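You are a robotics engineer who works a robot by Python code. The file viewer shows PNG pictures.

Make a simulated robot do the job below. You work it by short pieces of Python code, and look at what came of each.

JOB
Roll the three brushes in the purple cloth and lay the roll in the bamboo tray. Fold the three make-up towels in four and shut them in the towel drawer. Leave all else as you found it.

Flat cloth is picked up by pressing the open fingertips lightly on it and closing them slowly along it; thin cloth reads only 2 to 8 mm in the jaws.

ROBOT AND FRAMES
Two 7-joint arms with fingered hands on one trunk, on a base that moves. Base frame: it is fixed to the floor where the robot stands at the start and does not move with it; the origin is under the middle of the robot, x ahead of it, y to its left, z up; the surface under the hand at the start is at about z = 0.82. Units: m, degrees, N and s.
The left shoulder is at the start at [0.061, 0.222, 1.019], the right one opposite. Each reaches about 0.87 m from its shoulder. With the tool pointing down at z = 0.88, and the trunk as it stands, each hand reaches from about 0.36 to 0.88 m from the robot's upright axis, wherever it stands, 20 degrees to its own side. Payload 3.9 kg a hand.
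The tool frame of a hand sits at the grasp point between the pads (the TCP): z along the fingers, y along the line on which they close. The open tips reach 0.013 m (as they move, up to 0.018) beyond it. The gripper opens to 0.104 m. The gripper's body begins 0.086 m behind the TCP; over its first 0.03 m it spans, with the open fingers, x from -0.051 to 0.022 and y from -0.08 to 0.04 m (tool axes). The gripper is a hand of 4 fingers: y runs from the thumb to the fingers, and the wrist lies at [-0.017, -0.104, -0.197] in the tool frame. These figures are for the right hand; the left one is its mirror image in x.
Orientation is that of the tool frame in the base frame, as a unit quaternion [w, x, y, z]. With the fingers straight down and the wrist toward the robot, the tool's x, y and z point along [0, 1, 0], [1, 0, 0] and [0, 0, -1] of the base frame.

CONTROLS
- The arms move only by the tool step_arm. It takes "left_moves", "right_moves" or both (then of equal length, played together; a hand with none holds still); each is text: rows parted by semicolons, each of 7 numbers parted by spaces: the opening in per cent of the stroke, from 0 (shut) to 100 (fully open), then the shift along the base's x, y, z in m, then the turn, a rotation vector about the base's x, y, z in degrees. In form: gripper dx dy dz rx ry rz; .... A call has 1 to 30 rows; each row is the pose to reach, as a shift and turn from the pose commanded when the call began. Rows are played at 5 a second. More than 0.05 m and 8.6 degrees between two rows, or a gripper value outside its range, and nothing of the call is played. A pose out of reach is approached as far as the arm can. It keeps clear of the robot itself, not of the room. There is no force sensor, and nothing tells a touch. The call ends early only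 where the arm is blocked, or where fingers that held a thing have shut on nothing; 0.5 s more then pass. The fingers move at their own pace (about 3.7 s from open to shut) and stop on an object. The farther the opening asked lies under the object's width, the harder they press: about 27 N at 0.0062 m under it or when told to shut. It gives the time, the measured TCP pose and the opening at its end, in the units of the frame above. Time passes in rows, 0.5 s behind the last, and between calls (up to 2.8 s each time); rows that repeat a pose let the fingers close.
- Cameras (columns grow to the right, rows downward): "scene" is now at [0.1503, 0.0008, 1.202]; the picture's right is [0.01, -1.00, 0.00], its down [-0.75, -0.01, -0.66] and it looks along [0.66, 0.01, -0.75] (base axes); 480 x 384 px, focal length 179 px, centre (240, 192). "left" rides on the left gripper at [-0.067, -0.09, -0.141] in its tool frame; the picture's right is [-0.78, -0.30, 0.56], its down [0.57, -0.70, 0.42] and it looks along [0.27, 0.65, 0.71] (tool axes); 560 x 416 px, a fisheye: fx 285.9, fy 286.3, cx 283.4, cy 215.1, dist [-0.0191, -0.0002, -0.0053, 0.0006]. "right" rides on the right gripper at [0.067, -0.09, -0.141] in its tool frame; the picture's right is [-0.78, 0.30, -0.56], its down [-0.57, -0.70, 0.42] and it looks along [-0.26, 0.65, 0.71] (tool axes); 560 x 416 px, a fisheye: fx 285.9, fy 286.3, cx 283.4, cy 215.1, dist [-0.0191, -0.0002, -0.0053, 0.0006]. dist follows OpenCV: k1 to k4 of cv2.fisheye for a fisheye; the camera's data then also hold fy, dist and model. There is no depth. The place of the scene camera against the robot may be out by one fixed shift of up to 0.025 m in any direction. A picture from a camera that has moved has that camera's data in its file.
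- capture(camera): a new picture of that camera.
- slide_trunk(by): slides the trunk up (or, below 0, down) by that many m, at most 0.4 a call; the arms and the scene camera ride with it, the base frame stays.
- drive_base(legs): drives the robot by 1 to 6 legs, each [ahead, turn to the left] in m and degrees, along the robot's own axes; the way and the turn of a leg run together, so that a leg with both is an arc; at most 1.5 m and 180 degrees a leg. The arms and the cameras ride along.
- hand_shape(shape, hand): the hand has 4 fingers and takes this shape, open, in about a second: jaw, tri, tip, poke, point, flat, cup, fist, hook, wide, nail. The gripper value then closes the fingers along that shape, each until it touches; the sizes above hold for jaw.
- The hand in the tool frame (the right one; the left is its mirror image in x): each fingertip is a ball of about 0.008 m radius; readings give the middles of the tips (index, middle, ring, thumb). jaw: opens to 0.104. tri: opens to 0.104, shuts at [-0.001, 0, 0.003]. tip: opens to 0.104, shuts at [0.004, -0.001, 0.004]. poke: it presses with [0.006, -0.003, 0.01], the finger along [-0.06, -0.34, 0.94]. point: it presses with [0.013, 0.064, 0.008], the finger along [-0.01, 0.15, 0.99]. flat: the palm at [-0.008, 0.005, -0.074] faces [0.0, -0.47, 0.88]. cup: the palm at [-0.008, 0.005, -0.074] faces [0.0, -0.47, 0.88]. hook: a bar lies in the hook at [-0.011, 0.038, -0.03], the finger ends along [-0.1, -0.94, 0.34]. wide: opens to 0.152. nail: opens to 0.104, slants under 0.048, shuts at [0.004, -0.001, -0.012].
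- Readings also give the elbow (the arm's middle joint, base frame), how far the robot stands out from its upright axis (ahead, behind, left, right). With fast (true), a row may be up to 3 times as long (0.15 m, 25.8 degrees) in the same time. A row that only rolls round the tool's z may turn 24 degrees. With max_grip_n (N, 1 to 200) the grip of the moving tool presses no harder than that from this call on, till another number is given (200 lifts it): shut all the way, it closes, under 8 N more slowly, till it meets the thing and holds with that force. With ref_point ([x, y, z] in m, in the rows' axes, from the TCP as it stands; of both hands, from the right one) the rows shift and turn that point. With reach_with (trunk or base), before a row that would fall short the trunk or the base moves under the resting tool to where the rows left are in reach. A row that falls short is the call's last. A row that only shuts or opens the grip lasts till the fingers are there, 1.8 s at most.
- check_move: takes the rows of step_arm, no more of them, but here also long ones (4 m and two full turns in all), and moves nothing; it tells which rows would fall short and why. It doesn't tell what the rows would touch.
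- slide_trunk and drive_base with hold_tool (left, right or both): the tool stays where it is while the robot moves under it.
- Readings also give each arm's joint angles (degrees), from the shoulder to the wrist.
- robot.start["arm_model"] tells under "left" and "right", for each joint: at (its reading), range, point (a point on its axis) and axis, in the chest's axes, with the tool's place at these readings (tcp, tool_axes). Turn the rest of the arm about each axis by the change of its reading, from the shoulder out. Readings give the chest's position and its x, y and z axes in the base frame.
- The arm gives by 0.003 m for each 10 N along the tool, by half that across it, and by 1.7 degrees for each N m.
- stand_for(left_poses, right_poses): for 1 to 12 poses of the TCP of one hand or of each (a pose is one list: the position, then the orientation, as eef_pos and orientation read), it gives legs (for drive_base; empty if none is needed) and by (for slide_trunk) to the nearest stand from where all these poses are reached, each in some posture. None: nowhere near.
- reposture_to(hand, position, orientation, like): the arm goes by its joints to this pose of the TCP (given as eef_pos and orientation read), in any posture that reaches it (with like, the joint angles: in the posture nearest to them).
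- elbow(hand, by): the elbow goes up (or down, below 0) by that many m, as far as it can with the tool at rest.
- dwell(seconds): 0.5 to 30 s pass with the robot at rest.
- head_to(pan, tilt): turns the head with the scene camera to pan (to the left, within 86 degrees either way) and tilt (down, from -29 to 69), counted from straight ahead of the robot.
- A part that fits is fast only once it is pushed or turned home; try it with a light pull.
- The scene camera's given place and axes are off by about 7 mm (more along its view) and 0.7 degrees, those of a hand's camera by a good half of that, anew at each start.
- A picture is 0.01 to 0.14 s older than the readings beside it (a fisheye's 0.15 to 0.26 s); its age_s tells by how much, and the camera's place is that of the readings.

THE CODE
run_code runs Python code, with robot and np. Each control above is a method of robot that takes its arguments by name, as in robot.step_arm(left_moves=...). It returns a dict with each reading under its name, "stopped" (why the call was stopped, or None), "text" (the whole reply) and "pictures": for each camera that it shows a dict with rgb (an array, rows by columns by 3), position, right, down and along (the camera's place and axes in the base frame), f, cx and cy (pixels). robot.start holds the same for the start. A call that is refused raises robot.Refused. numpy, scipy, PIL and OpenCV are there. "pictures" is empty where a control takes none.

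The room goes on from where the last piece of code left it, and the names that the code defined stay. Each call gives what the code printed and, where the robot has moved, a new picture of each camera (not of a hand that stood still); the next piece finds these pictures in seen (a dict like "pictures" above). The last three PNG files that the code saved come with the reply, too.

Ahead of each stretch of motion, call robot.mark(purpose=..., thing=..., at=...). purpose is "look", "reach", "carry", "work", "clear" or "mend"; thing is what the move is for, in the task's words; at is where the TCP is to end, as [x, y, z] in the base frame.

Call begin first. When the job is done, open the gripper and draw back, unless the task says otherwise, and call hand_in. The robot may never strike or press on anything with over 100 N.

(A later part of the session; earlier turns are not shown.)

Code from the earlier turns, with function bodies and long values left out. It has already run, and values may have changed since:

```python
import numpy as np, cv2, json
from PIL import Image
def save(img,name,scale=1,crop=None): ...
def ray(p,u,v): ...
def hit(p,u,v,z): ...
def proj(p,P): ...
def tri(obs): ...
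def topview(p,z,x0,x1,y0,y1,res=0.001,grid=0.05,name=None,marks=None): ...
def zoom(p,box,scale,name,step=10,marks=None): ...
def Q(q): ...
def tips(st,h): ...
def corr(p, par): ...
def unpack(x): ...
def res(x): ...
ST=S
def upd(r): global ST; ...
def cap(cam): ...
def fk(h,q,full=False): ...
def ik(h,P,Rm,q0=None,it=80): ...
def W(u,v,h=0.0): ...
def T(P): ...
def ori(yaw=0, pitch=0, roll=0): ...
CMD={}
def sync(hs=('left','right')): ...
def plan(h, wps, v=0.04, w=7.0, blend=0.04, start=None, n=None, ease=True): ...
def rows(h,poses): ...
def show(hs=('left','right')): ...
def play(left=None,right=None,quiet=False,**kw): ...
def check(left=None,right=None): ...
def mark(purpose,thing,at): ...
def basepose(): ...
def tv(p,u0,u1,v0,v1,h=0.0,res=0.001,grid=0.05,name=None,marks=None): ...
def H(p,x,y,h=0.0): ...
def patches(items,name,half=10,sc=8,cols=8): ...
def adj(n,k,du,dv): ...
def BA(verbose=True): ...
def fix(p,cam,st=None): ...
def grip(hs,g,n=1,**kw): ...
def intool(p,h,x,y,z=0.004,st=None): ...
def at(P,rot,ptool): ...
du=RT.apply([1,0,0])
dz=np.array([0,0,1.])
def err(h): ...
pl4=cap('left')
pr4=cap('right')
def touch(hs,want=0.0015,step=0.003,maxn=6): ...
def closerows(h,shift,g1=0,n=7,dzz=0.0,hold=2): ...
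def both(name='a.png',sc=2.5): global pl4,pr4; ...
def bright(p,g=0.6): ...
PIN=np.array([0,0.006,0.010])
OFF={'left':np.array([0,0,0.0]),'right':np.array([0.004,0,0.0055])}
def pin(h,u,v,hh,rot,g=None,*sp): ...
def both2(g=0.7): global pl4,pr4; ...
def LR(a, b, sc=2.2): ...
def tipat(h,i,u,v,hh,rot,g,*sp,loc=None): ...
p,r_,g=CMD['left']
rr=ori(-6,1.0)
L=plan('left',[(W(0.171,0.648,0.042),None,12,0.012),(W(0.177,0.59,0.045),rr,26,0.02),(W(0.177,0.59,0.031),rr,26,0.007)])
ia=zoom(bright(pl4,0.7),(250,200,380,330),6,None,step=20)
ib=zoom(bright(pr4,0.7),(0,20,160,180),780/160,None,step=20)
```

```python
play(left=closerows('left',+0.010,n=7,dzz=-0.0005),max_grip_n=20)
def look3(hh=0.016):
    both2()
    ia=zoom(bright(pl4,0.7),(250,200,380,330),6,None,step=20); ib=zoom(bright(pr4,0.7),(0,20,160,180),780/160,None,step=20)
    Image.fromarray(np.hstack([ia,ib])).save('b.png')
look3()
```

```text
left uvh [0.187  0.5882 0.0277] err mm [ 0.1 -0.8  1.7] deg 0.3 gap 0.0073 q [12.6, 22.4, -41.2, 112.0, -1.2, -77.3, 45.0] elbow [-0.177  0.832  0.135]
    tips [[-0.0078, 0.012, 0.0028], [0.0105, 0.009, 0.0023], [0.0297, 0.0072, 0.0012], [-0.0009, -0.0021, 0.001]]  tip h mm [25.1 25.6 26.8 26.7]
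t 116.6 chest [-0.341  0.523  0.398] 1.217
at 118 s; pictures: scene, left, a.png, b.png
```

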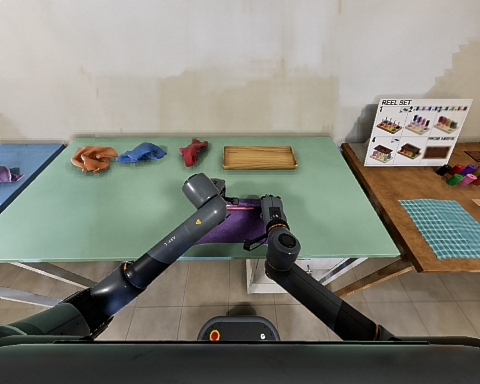

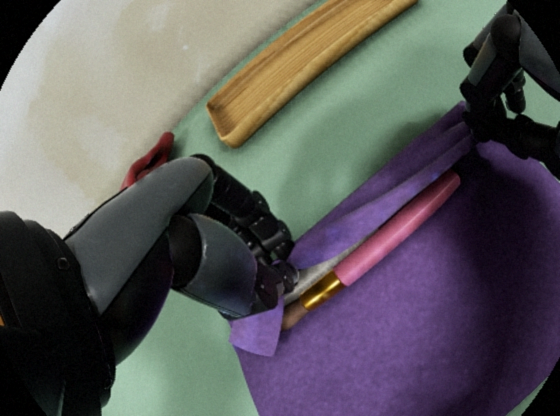

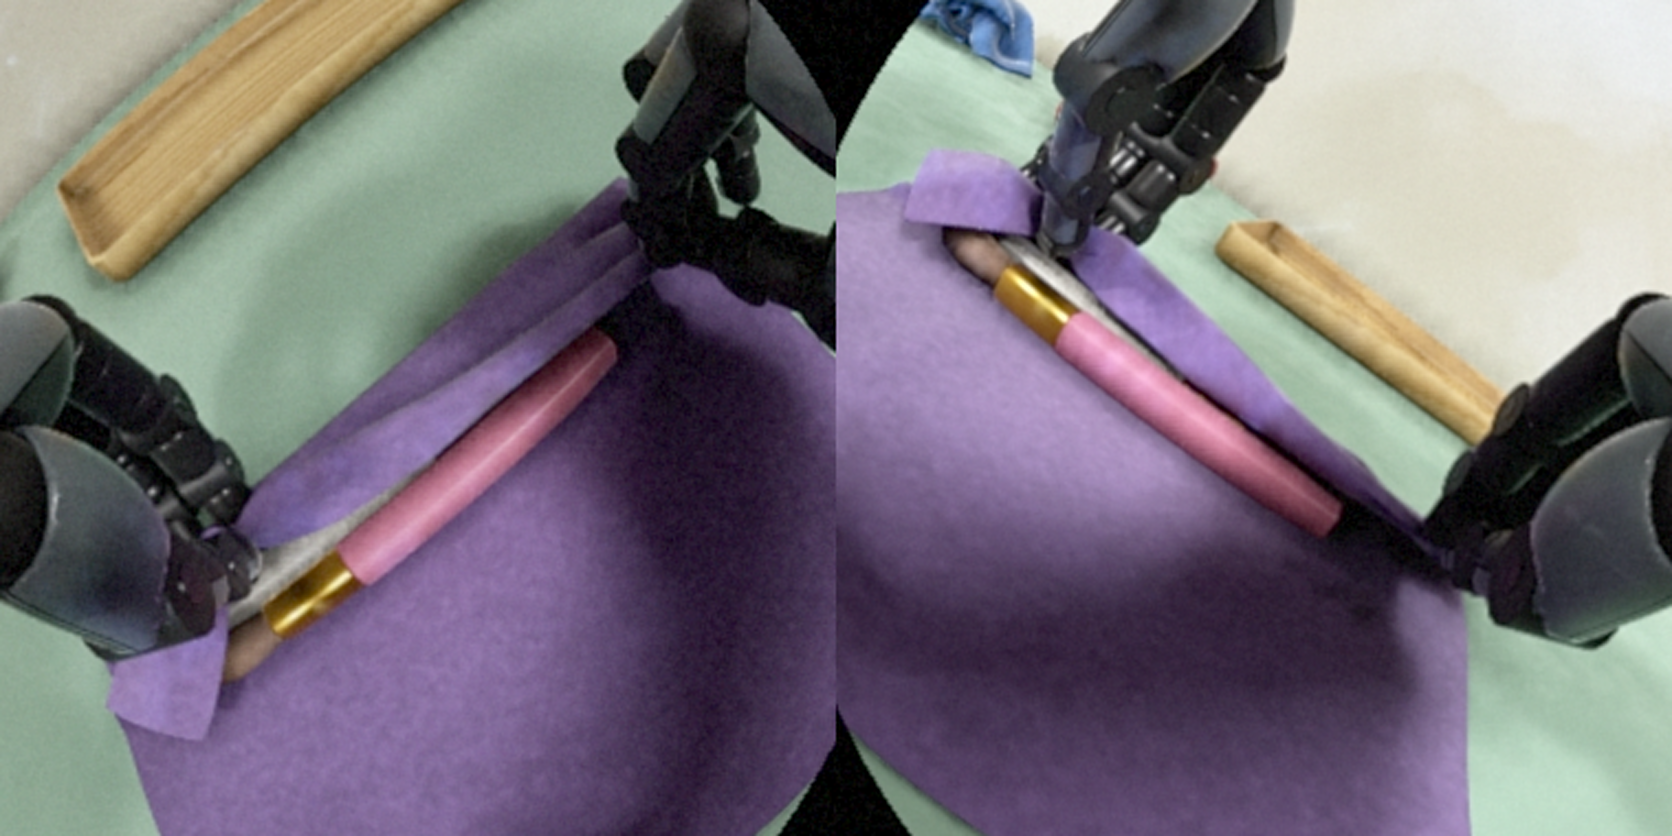

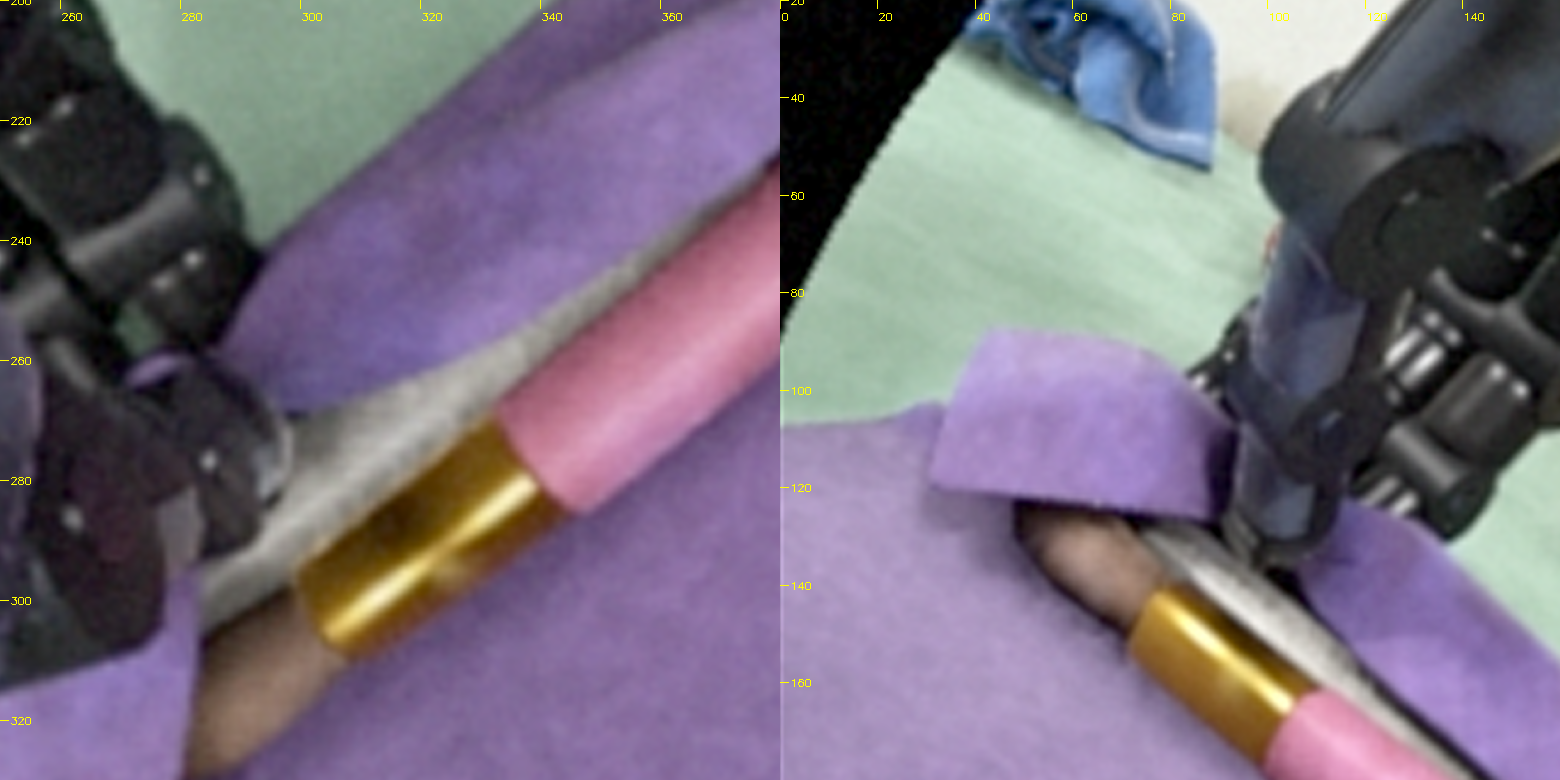

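```python
mark('mend','flap of the purple cloth',W(0.27,0.428,0.05))
for h in ('left','right'): print(T(CMD[h][0]+CMD[h][1].apply(PIN))-OFF[h])
L=plan('left',[pin('left',0.196,0.589,0.036,ori(-8,0),0),pin('left',0.215,0.59,0.048,ori(-10,-4),0),pin('left',0.250,0.592,0.034,ori(-10,-10),0)],v=0.008,n=18)
Rr=plan('right',[pin('right',0.180,0.426,0.050,ori(2,22),0),pin('right',0.215,0.426,0.068,ori(4,8),0),pin('right',0.268,0.426,0.046,ori(4,-10),0)],v=0.008,n=18)
check(left=L,right=Rr); play(left=L,right=Rr)
both2()
p3=cap('scene'); tv(p3,-0.05,0.45,0.3,0.8,res=0.0007,name='t0.png');
```

```text
[0.1931 0.5883 0.0161]
[0.172 0.426 0.02 ]
check: every row is in reach
left fingertips at the last pose, as now bent (base frame): [[0.732, 0.357, 0.858], [0.735, 0.376, 0.86], [0.739, 0.394, 0.862], [0.722, 0.368, 0.864]]
right fingertips at the last pose, as now bent (base frame): [[0.725, 0.207, 0.877], [0.723, 0.189, 0.876], [0.718, 0.17, 0.881], [0.719, 0.2, 0.882]]
left uvh [0.2459 0.5917 0.0456] err mm [ 0.  -1.   0.7] deg 0.3 gap 0.0059 q [27.9, 19.2, -34.8, 97.8, 17.0, -84.9, 35.1] elbow [-0.099  0.808  0.165]
    tips [[-0.0081, 0.0113, 0.004], [0.0105, 0.009, 0.0031], [0.0297, 0.0065, 0.0017], [-0.0009, -0.0021, 0.001]]  tip h mm [39.7 41.  42.9 45. ]
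right uvh [0.2672 0.4263 0.0626] err mm [-0.7  0.6  0.2] deg 0.1 gap 0.0017 q [32.5, 20.2, -34.1, 94.3, 19.2, -86.0, 38.5] elbow [-0.088  0.231  0.18 ]
    tips [[0.0068, 0.0083, 0.0024], [-0.0106, 0.0078, 0.0037], [-0.0308, 0.004, -0.0002], [-0.0017, 0.0023, -0.0011]]  tip h mm [58.8 57.6 62.1 63.3]
t 123.4 chest [-0.341  0.523  0.398] 1.2168
at 123 s; pictures: scene, right, left, a.png, t0.png
```

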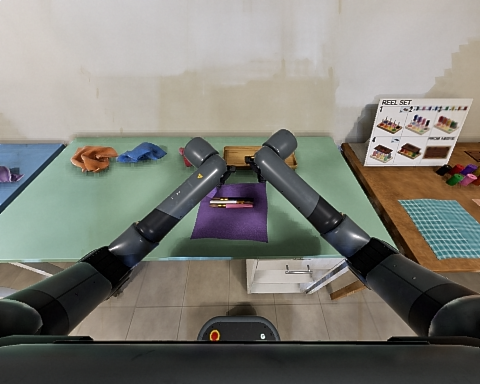

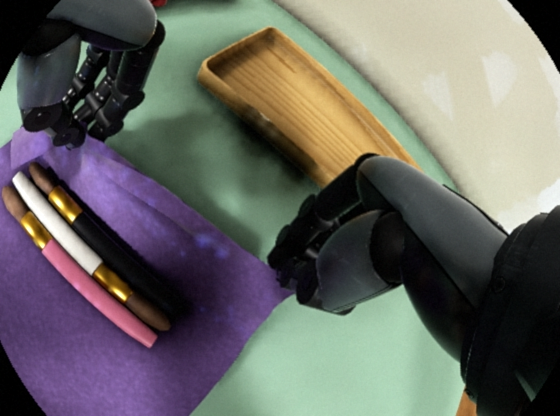

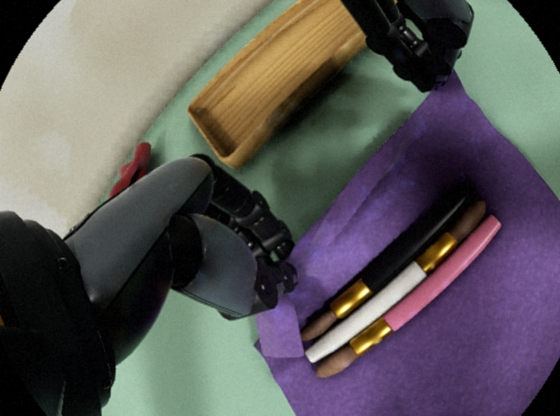

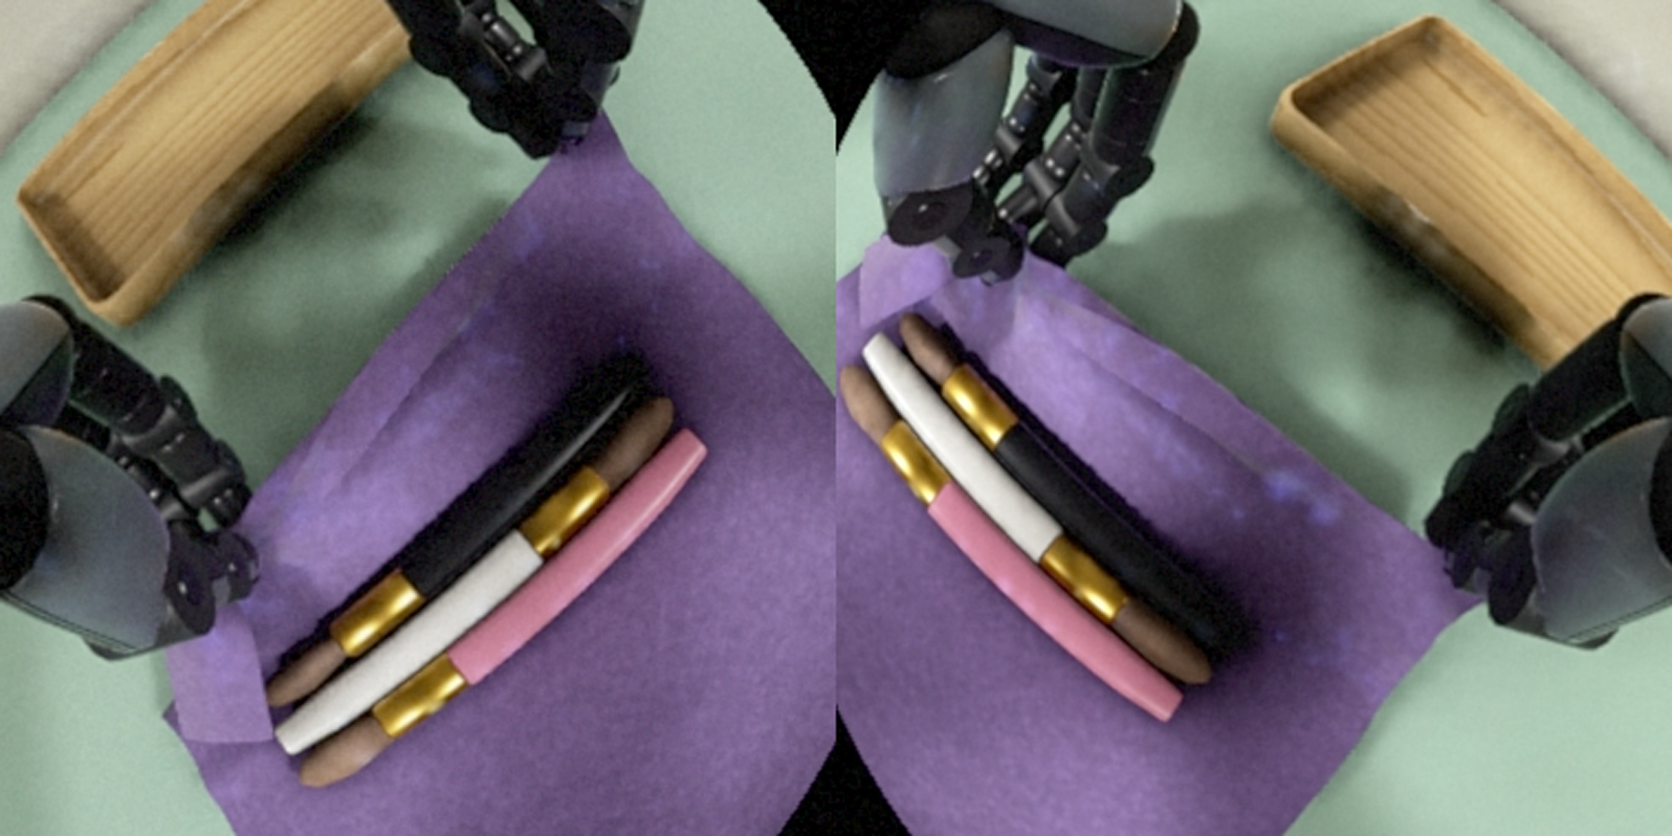

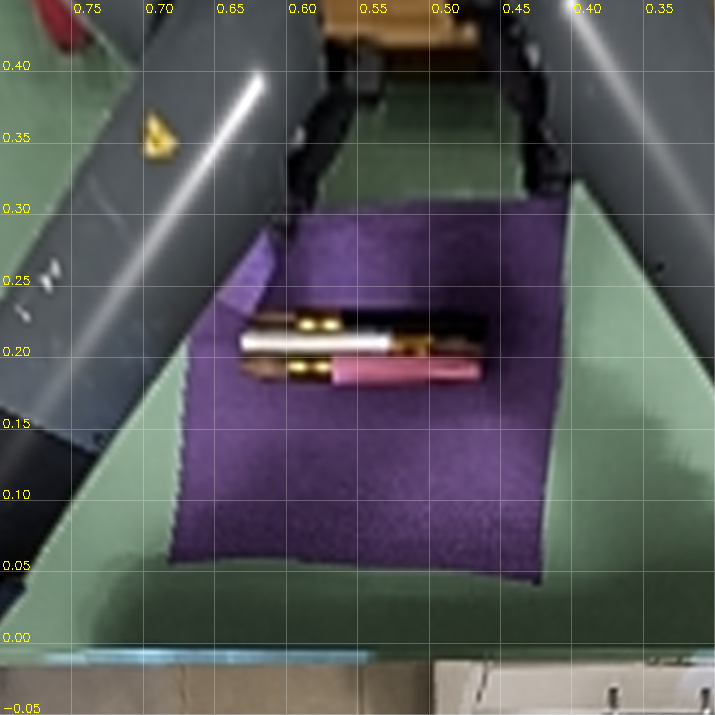

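```python
mark('mend','flap of the purple cloth',W(0.255,0.428,0.03))
L=plan('left',[pin('left',0.262,0.594,0.020,ori(-10,-10),0),pin('left',0.256,0.596,0.010,ori(-10,-3),0)],v=0.006,n=12)
Rr=plan('right',[pin('right',0.280,0.426,0.026,ori(4,-10),0),pin('right',0.256,0.426,0.011,ori(4,0),0)],v=0.006,n=12)
play(left=L,right=Rr,quiet=True)
mark('clear','flap of the purple cloth',W(0.27,0.40,0.07))
D={}
for h,tg,rr in (('left',W(0.26,0.68,0.075),ori(-25,0)),('right',W(0.27,0.39,0.075),ori(25,0))):
    p,r_,g=CMD[h]; X=[(p,r_,12),(p+0.002*dz,r_,22),(p+0.004*dz,r_,30)]
    D[h]=X+plan(h,[(p+0.035*dz,r_,35,0.012),(tg,rr,35)],start=X[-1],v=0.03,n=9)
play(**D)
both2()
def tv2(u0=0.0,u1=0.40,v0=0.36,v1=0.74,h=0.001,res=0.0005,grid=0.02):
    a=tv(pl4,u0,u1,v0,v1,h=h,res=res,grid=grid); b=tv(pr4,u0,u1,v0,v1,h=h,res=res,grid=grid)
    Image.fromarray(np.hstack([a,b])).save('t0.png')
tv2()
```

```text
left uvh [0.2602 0.6794 0.0754] err mm [ 0.2 -0.6  0.4] deg 0.3 gap 0.0363 q [20.8, 33.6, -25.1, 107.5, 32.2, -72.0, 14.4] elbow [-0.132  0.884  0.178]
    tips [[-0.009, 0.0258, 0.0032], [0.0109, 0.0258, 0.0042], [0.0327, 0.0254, 0.0017], [0.0004, -0.0268, 0.0025]]  tip h mm [72.3 71.3 73.9 72.8]
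right uvh [0.2697 0.3906 0.0748] err mm [-0.3  0.6 -0.2] deg 0.3 gap 0.0355 q [26.2, 31.3, -30.4, 103.4, 31.3, -70.9, 17.0] elbow [-0.118  0.172  0.184]
    tips [[0.0083, 0.0263, 0.0043], [-0.0108, 0.0258, 0.004], [-0.032, 0.0263, 0.0004], [-0.0004, -0.0259, 0.0027]]  tip h mm [70.6 70.9 74.6 72. ]
t 130.1 chest [-0.341  0.523  0.398] 1.2171
at 130 s; pictures: scene, right, left, a.png, t0.png
```

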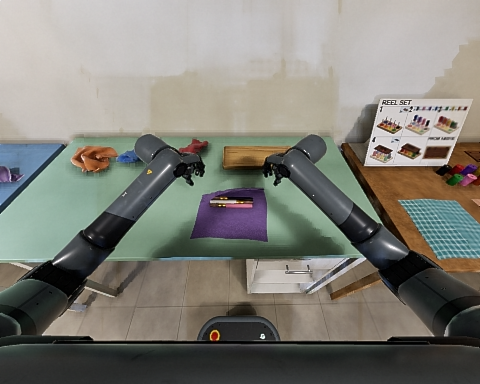

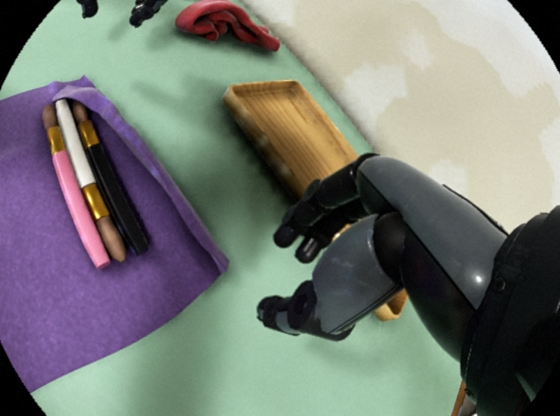

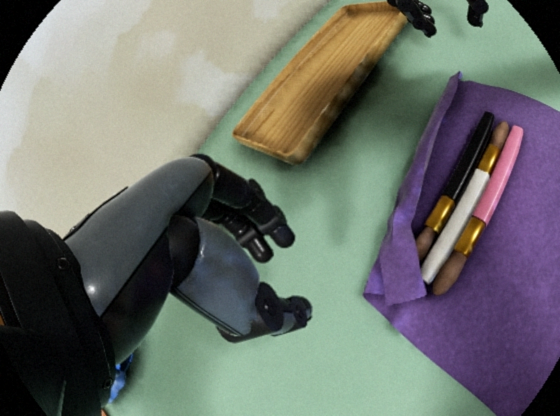

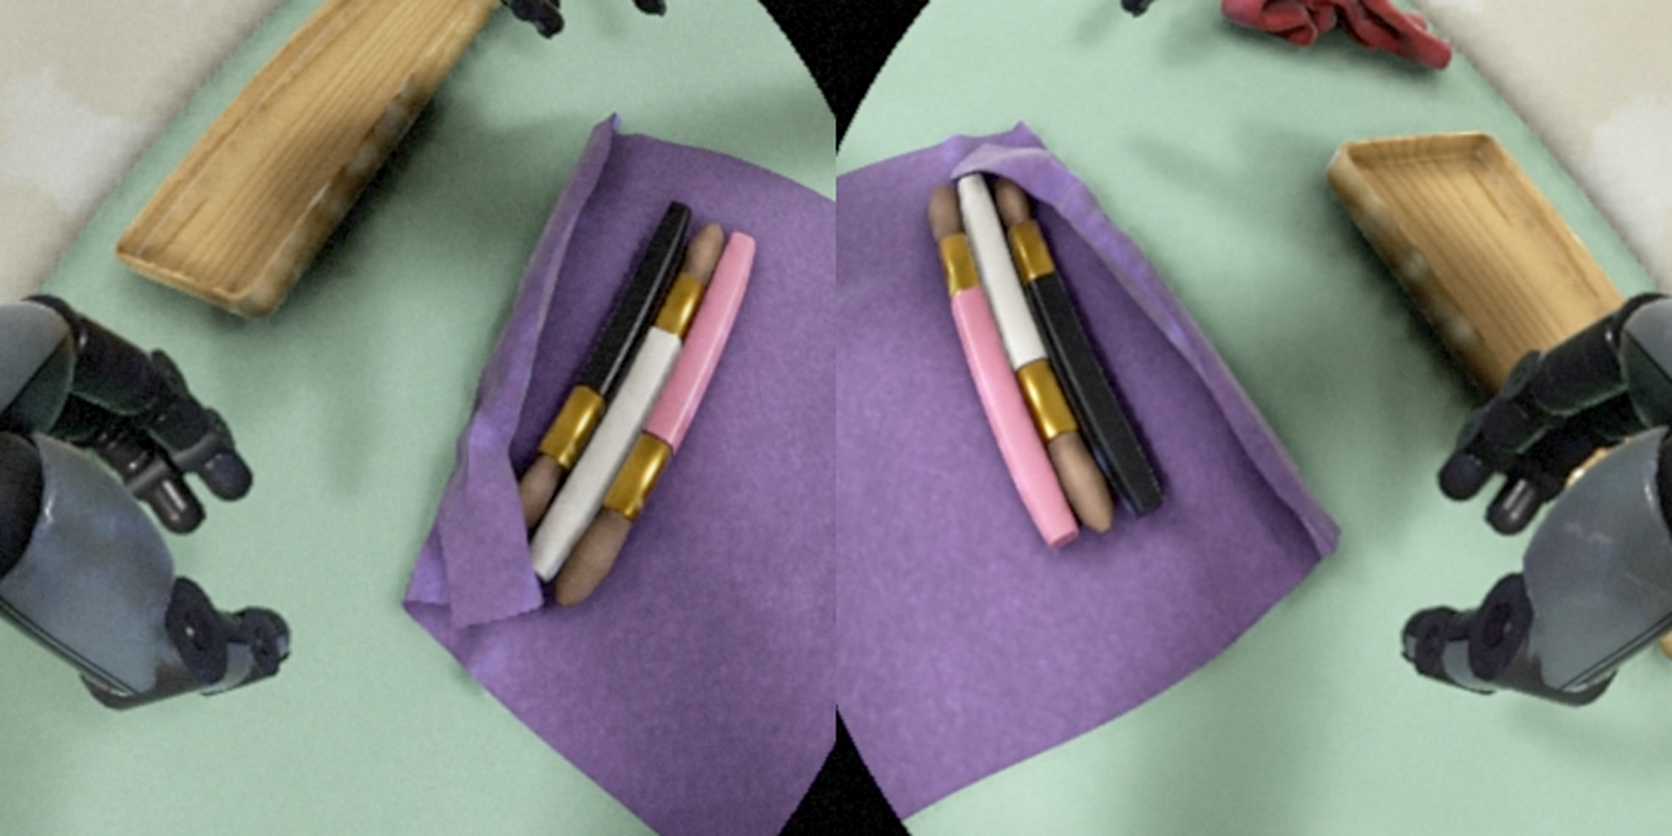

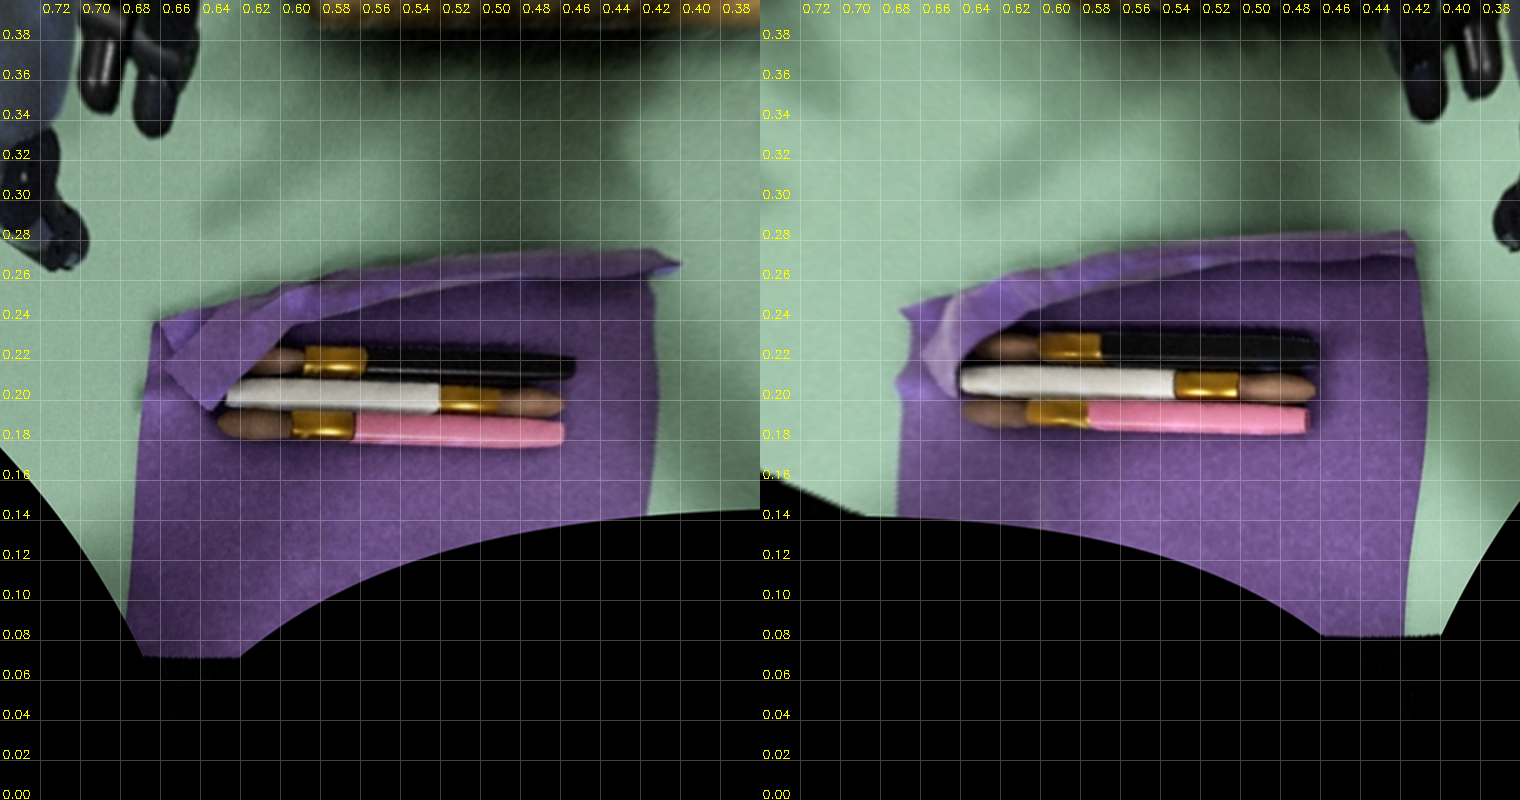

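```python
ia=zoom(bright(pl4,0.6),(420,55,500,135),9,None,step=20); ib=zoom(bright(pr4,0.6),(170,210,250,290),9,None,step=20)
Image.fromarray(np.hstack([ia,ib])).save('a.png')
ia=zoom(bright(pl4,0.6),(350,200,470,330),6,None,step=20); ib=zoom(bright(pr4,0.6),(30,50,160,180),6,None,step=20)
Image.fromarray(np.hstack([ia,ib])).save('b.png')
p3=cap('scene'); zoom(bright(p3,0.7),(180,170,280,250),10,'c.png')
for n,a,b in [('Rtip',(614,114),(1340,531)),('Rcrest',(619,133),(1322,556)),('Lcrest',(541,607),(950,176)),('Lcorner',(456,626),(985,143)),('Lfold',(404,604),(1022,123))]: print(n,*LR(a,b))
```

```text
Rtip [0.2664 0.4172 0.0181] [array([-5.5, -3.6]), array([-7.5,  4.8])]
Rcrest [0.266  0.4134 0.0009] [array([-3.8, -2.3]), array([-4.9,  3.3])]
Lcrest [0.1967 0.6365 0.0062] [array([-4. , -2.6]), array([-3.2,  1.6])]
Lcorner [0.2199 0.6579 0.001 ] [array([-3.4, -2.4]), array([-2.7,  1.5])]
Lfold [0.2407 0.6622 0.004 ] [array([-3.5, -2.5]), array([-2.8,  1.6])]
at 130 s; pictures: a.png, b.png, c.png
```

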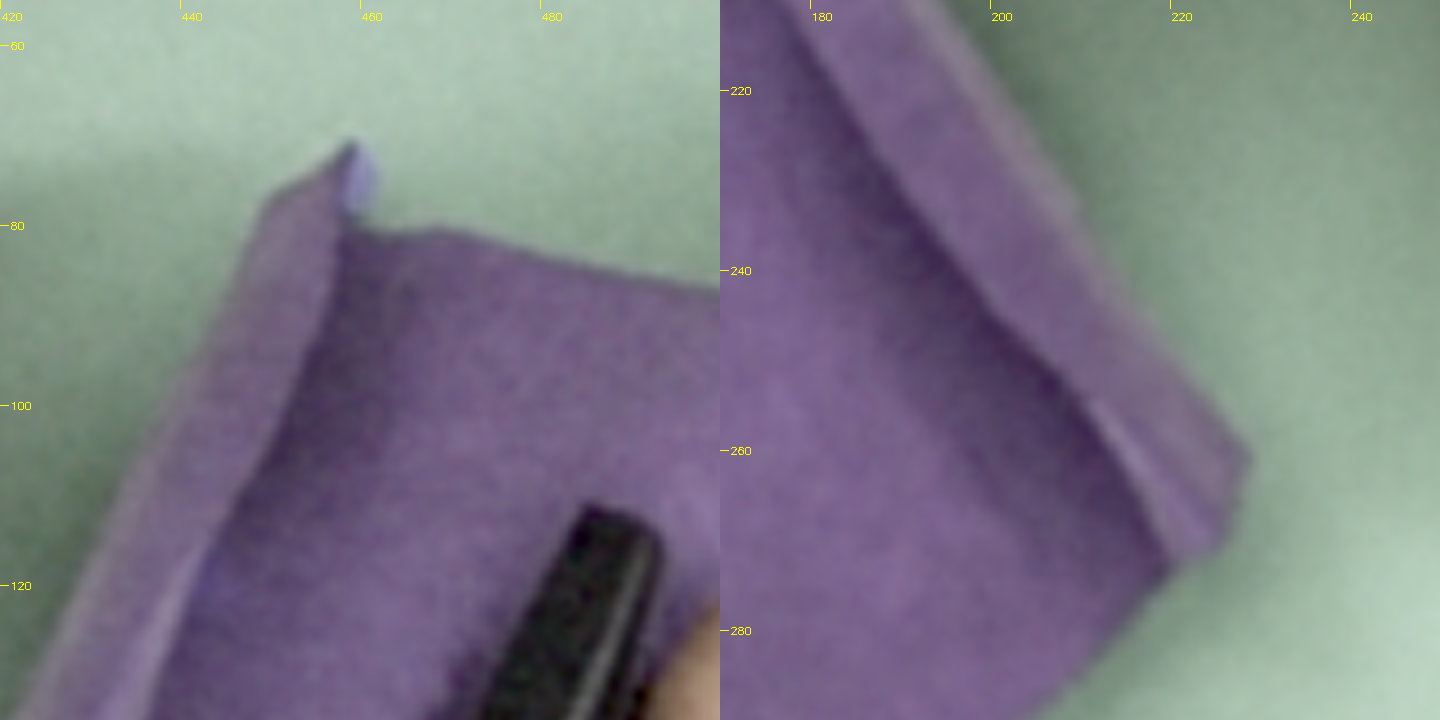

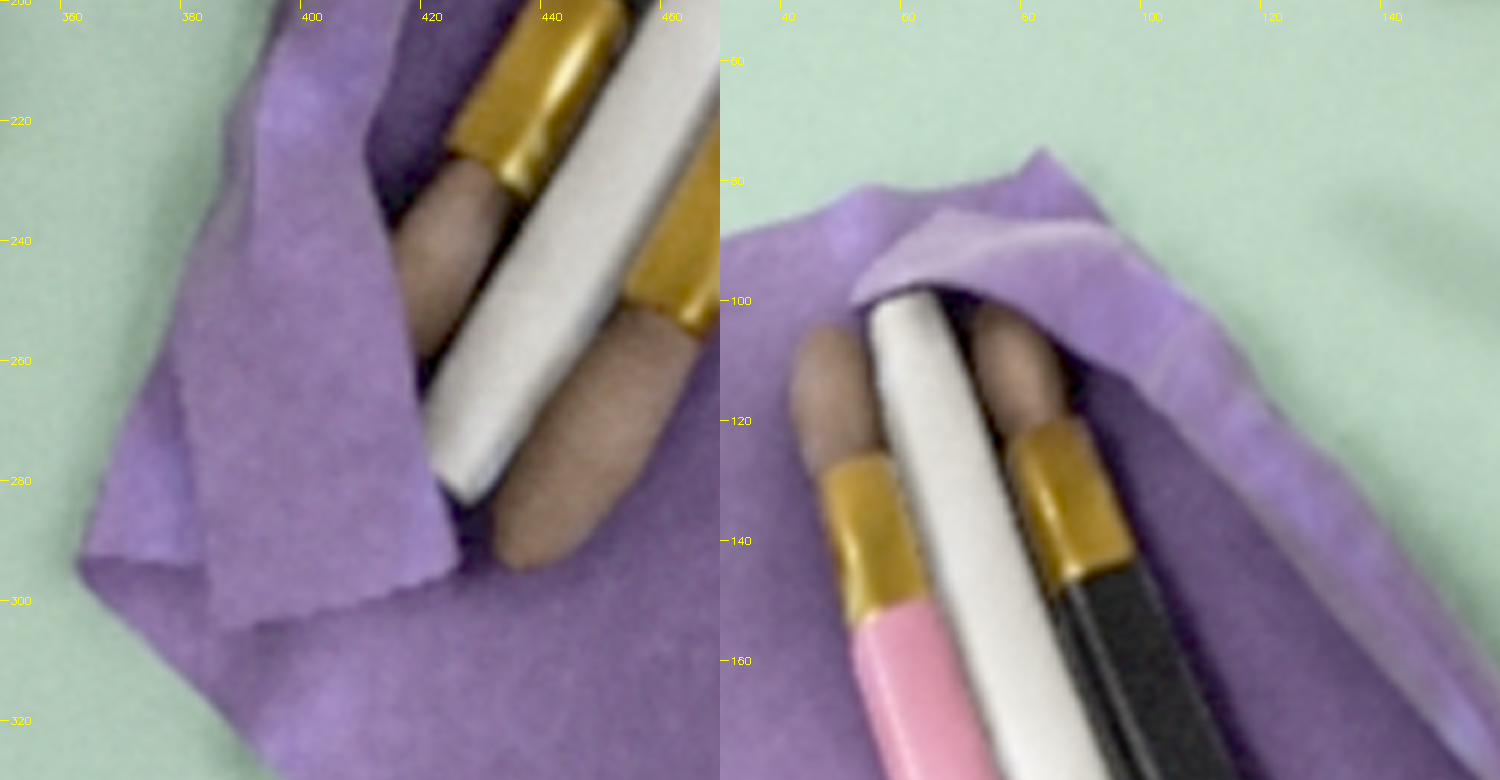

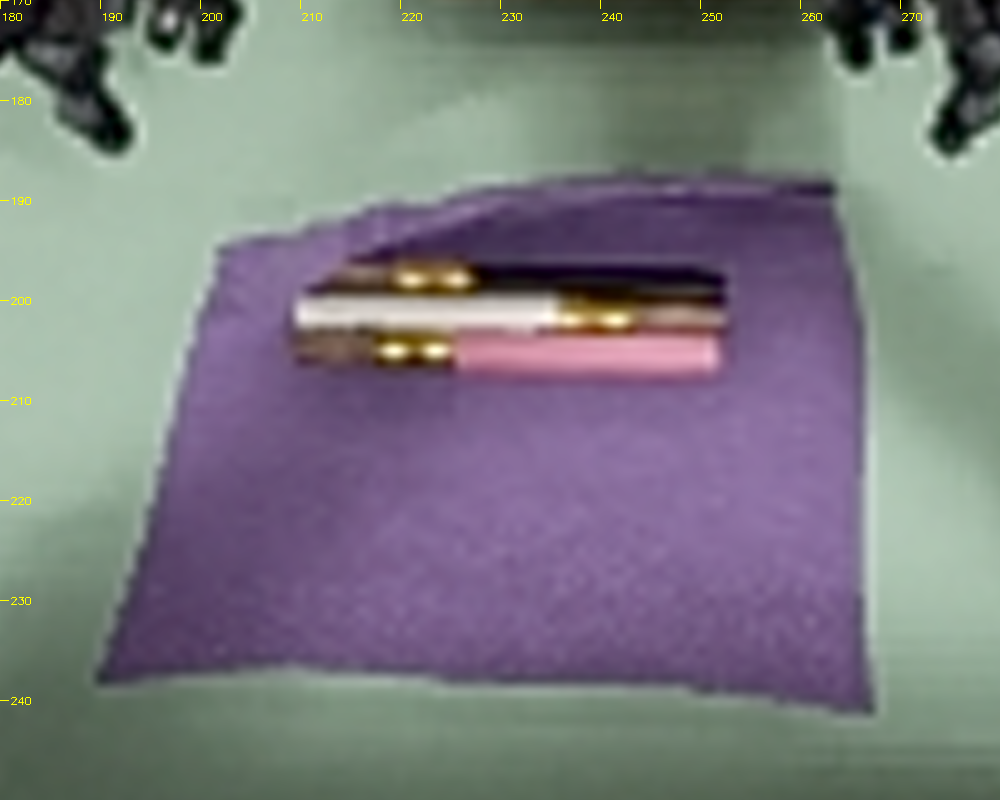

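```python
mark('mend','far corners of the purple cloth',W(0.30,0.39,0.06))
L=plan('left',[(W(0.29,0.70,0.06),ori(-95,5),45)]); Rr=plan('right',[(W(0.30,0.38,0.06),ori(95,5),45)])
check(left=L,right=Rr); play(left=L,right=Rr)
both2(); tv2()
```

```text
check: every row is in reach
left fingertips at the last pose, as now bent (base frame): [[0.77, 0.443, 0.877], [0.789, 0.438, 0.878], [0.81, 0.433, 0.881], [0.792, 0.492, 0.874]]
right fingertips at the last pose, as now bent (base frame): [[0.734, 0.177, 0.878], [0.754, 0.176, 0.878], [0.775, 0.174, 0.882], [0.739, 0.125, 0.874]]
left uvh [0.2896 0.6989 0.0603] err mm [-0.4 -1.1  0.3] deg 0.2 gap 0.0458 q [45.4, 34.2, -24.6, 65.3, 87.3, -87.7, -74.2] elbow [-0.032  0.862  0.256]
    tips [[-0.0098, 0.0311, 0.0034], [0.011, 0.0309, 0.0046], [0.0323, 0.0313, 0.0012], [0.001, -0.0322, 0.0028]]  tip h mm [59.6 58.3 61.7 54.8]
right uvh [0.2992 0.3799 0.0605] err mm [-0.8 -0.1  0.5] deg 0.2 gap 0.0454 q [50.8, 29.4, -29.1, 59.9, 87.3, -84.9, -74.0] elbow [-0.022  0.205  0.266]
    tips [[0.0099, 0.0307, 0.0035], [-0.0112, 0.0309, 0.0033], [-0.0319, 0.0306, 0.0001], [0.0002, -0.0322, 0.0036]]  tip h mm [59.7 60.  63.2 54.1]
t 133.0 chest [-0.341  0.523  0.398] 1.2171
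at 133 s; pictures: scene, right, left, a.png, t0.png
```

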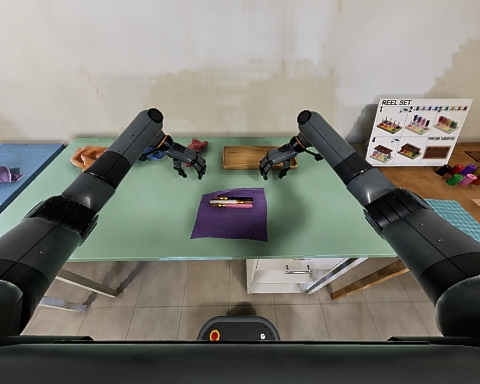

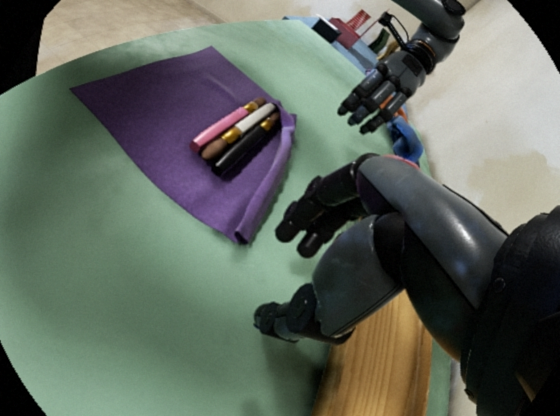

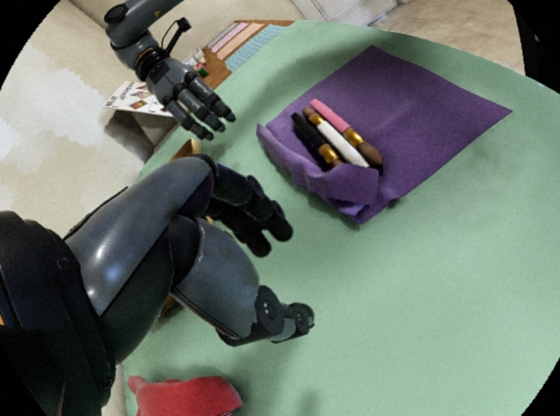

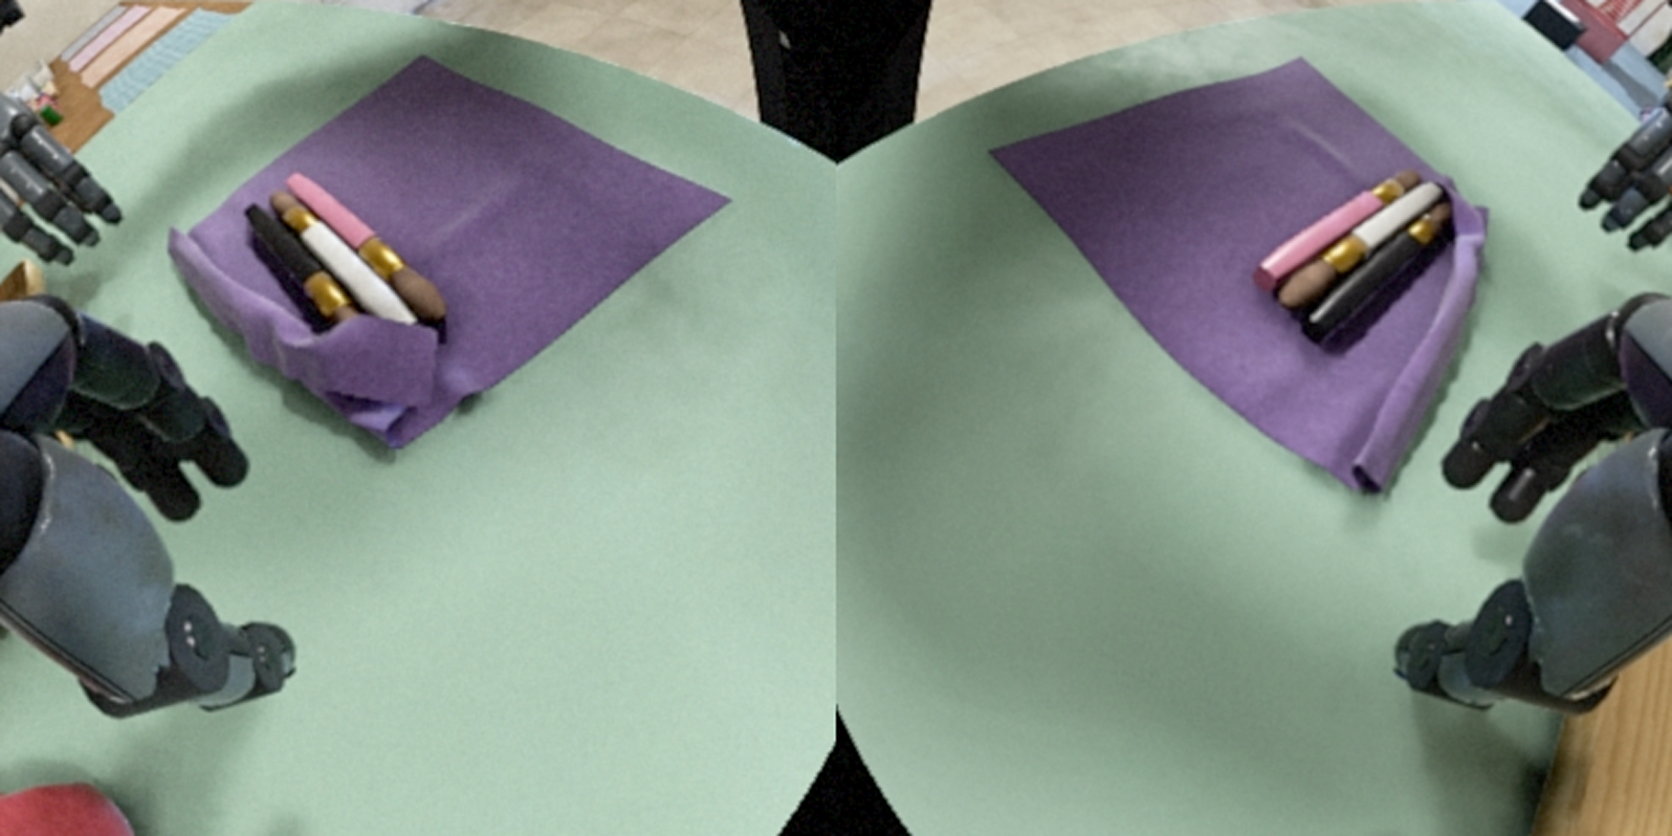

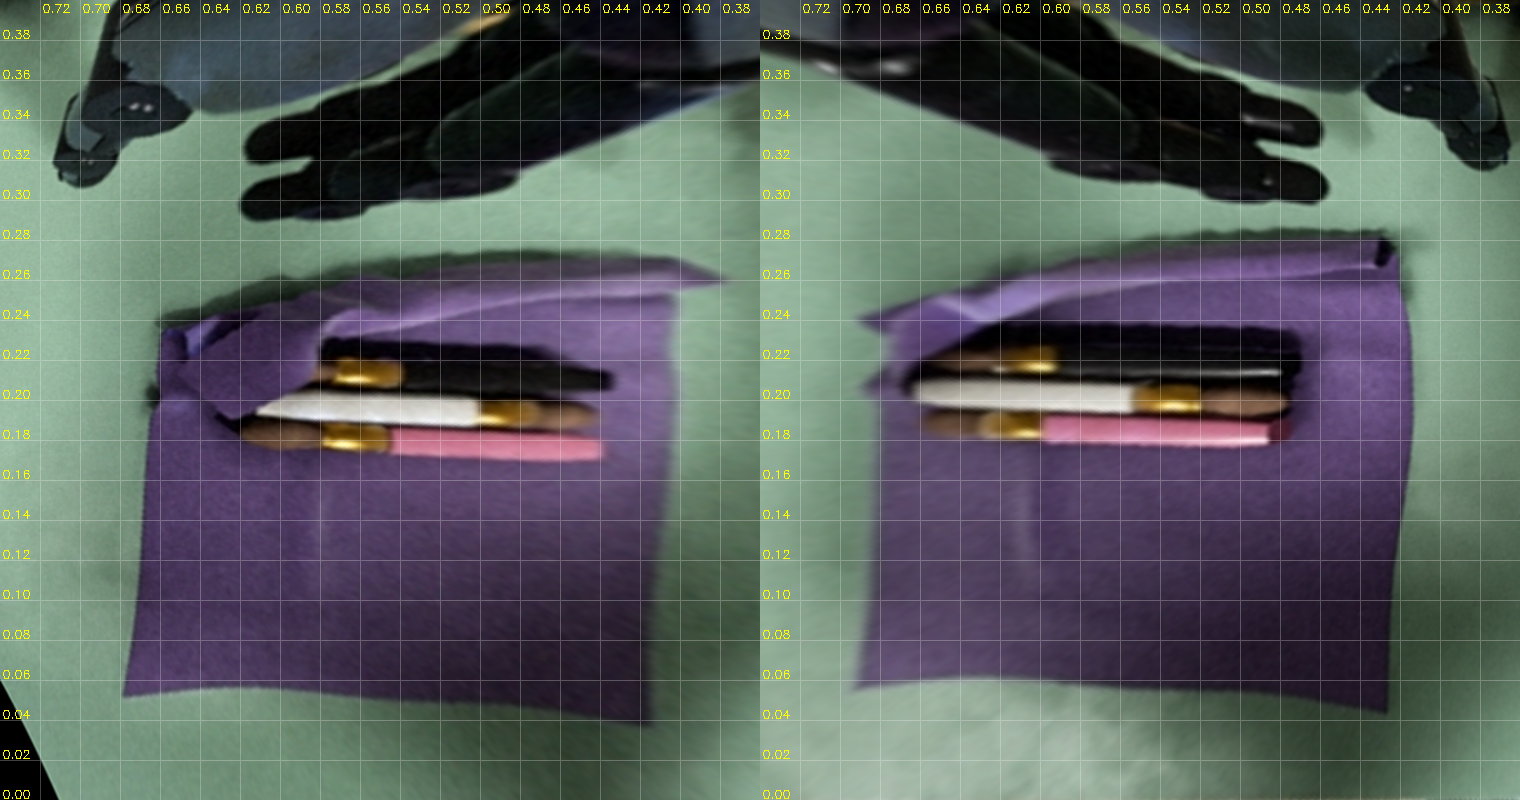

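```python
ia=zoom(bright(pl4,0.55),(250,110,410,240),7,'a.png',step=20); ib=zoom(bright(pr4,0.55),(205,170,295,260),10,'b.png',step=20)
```

```text
at 133 s; pictures: a.png, b.png
```

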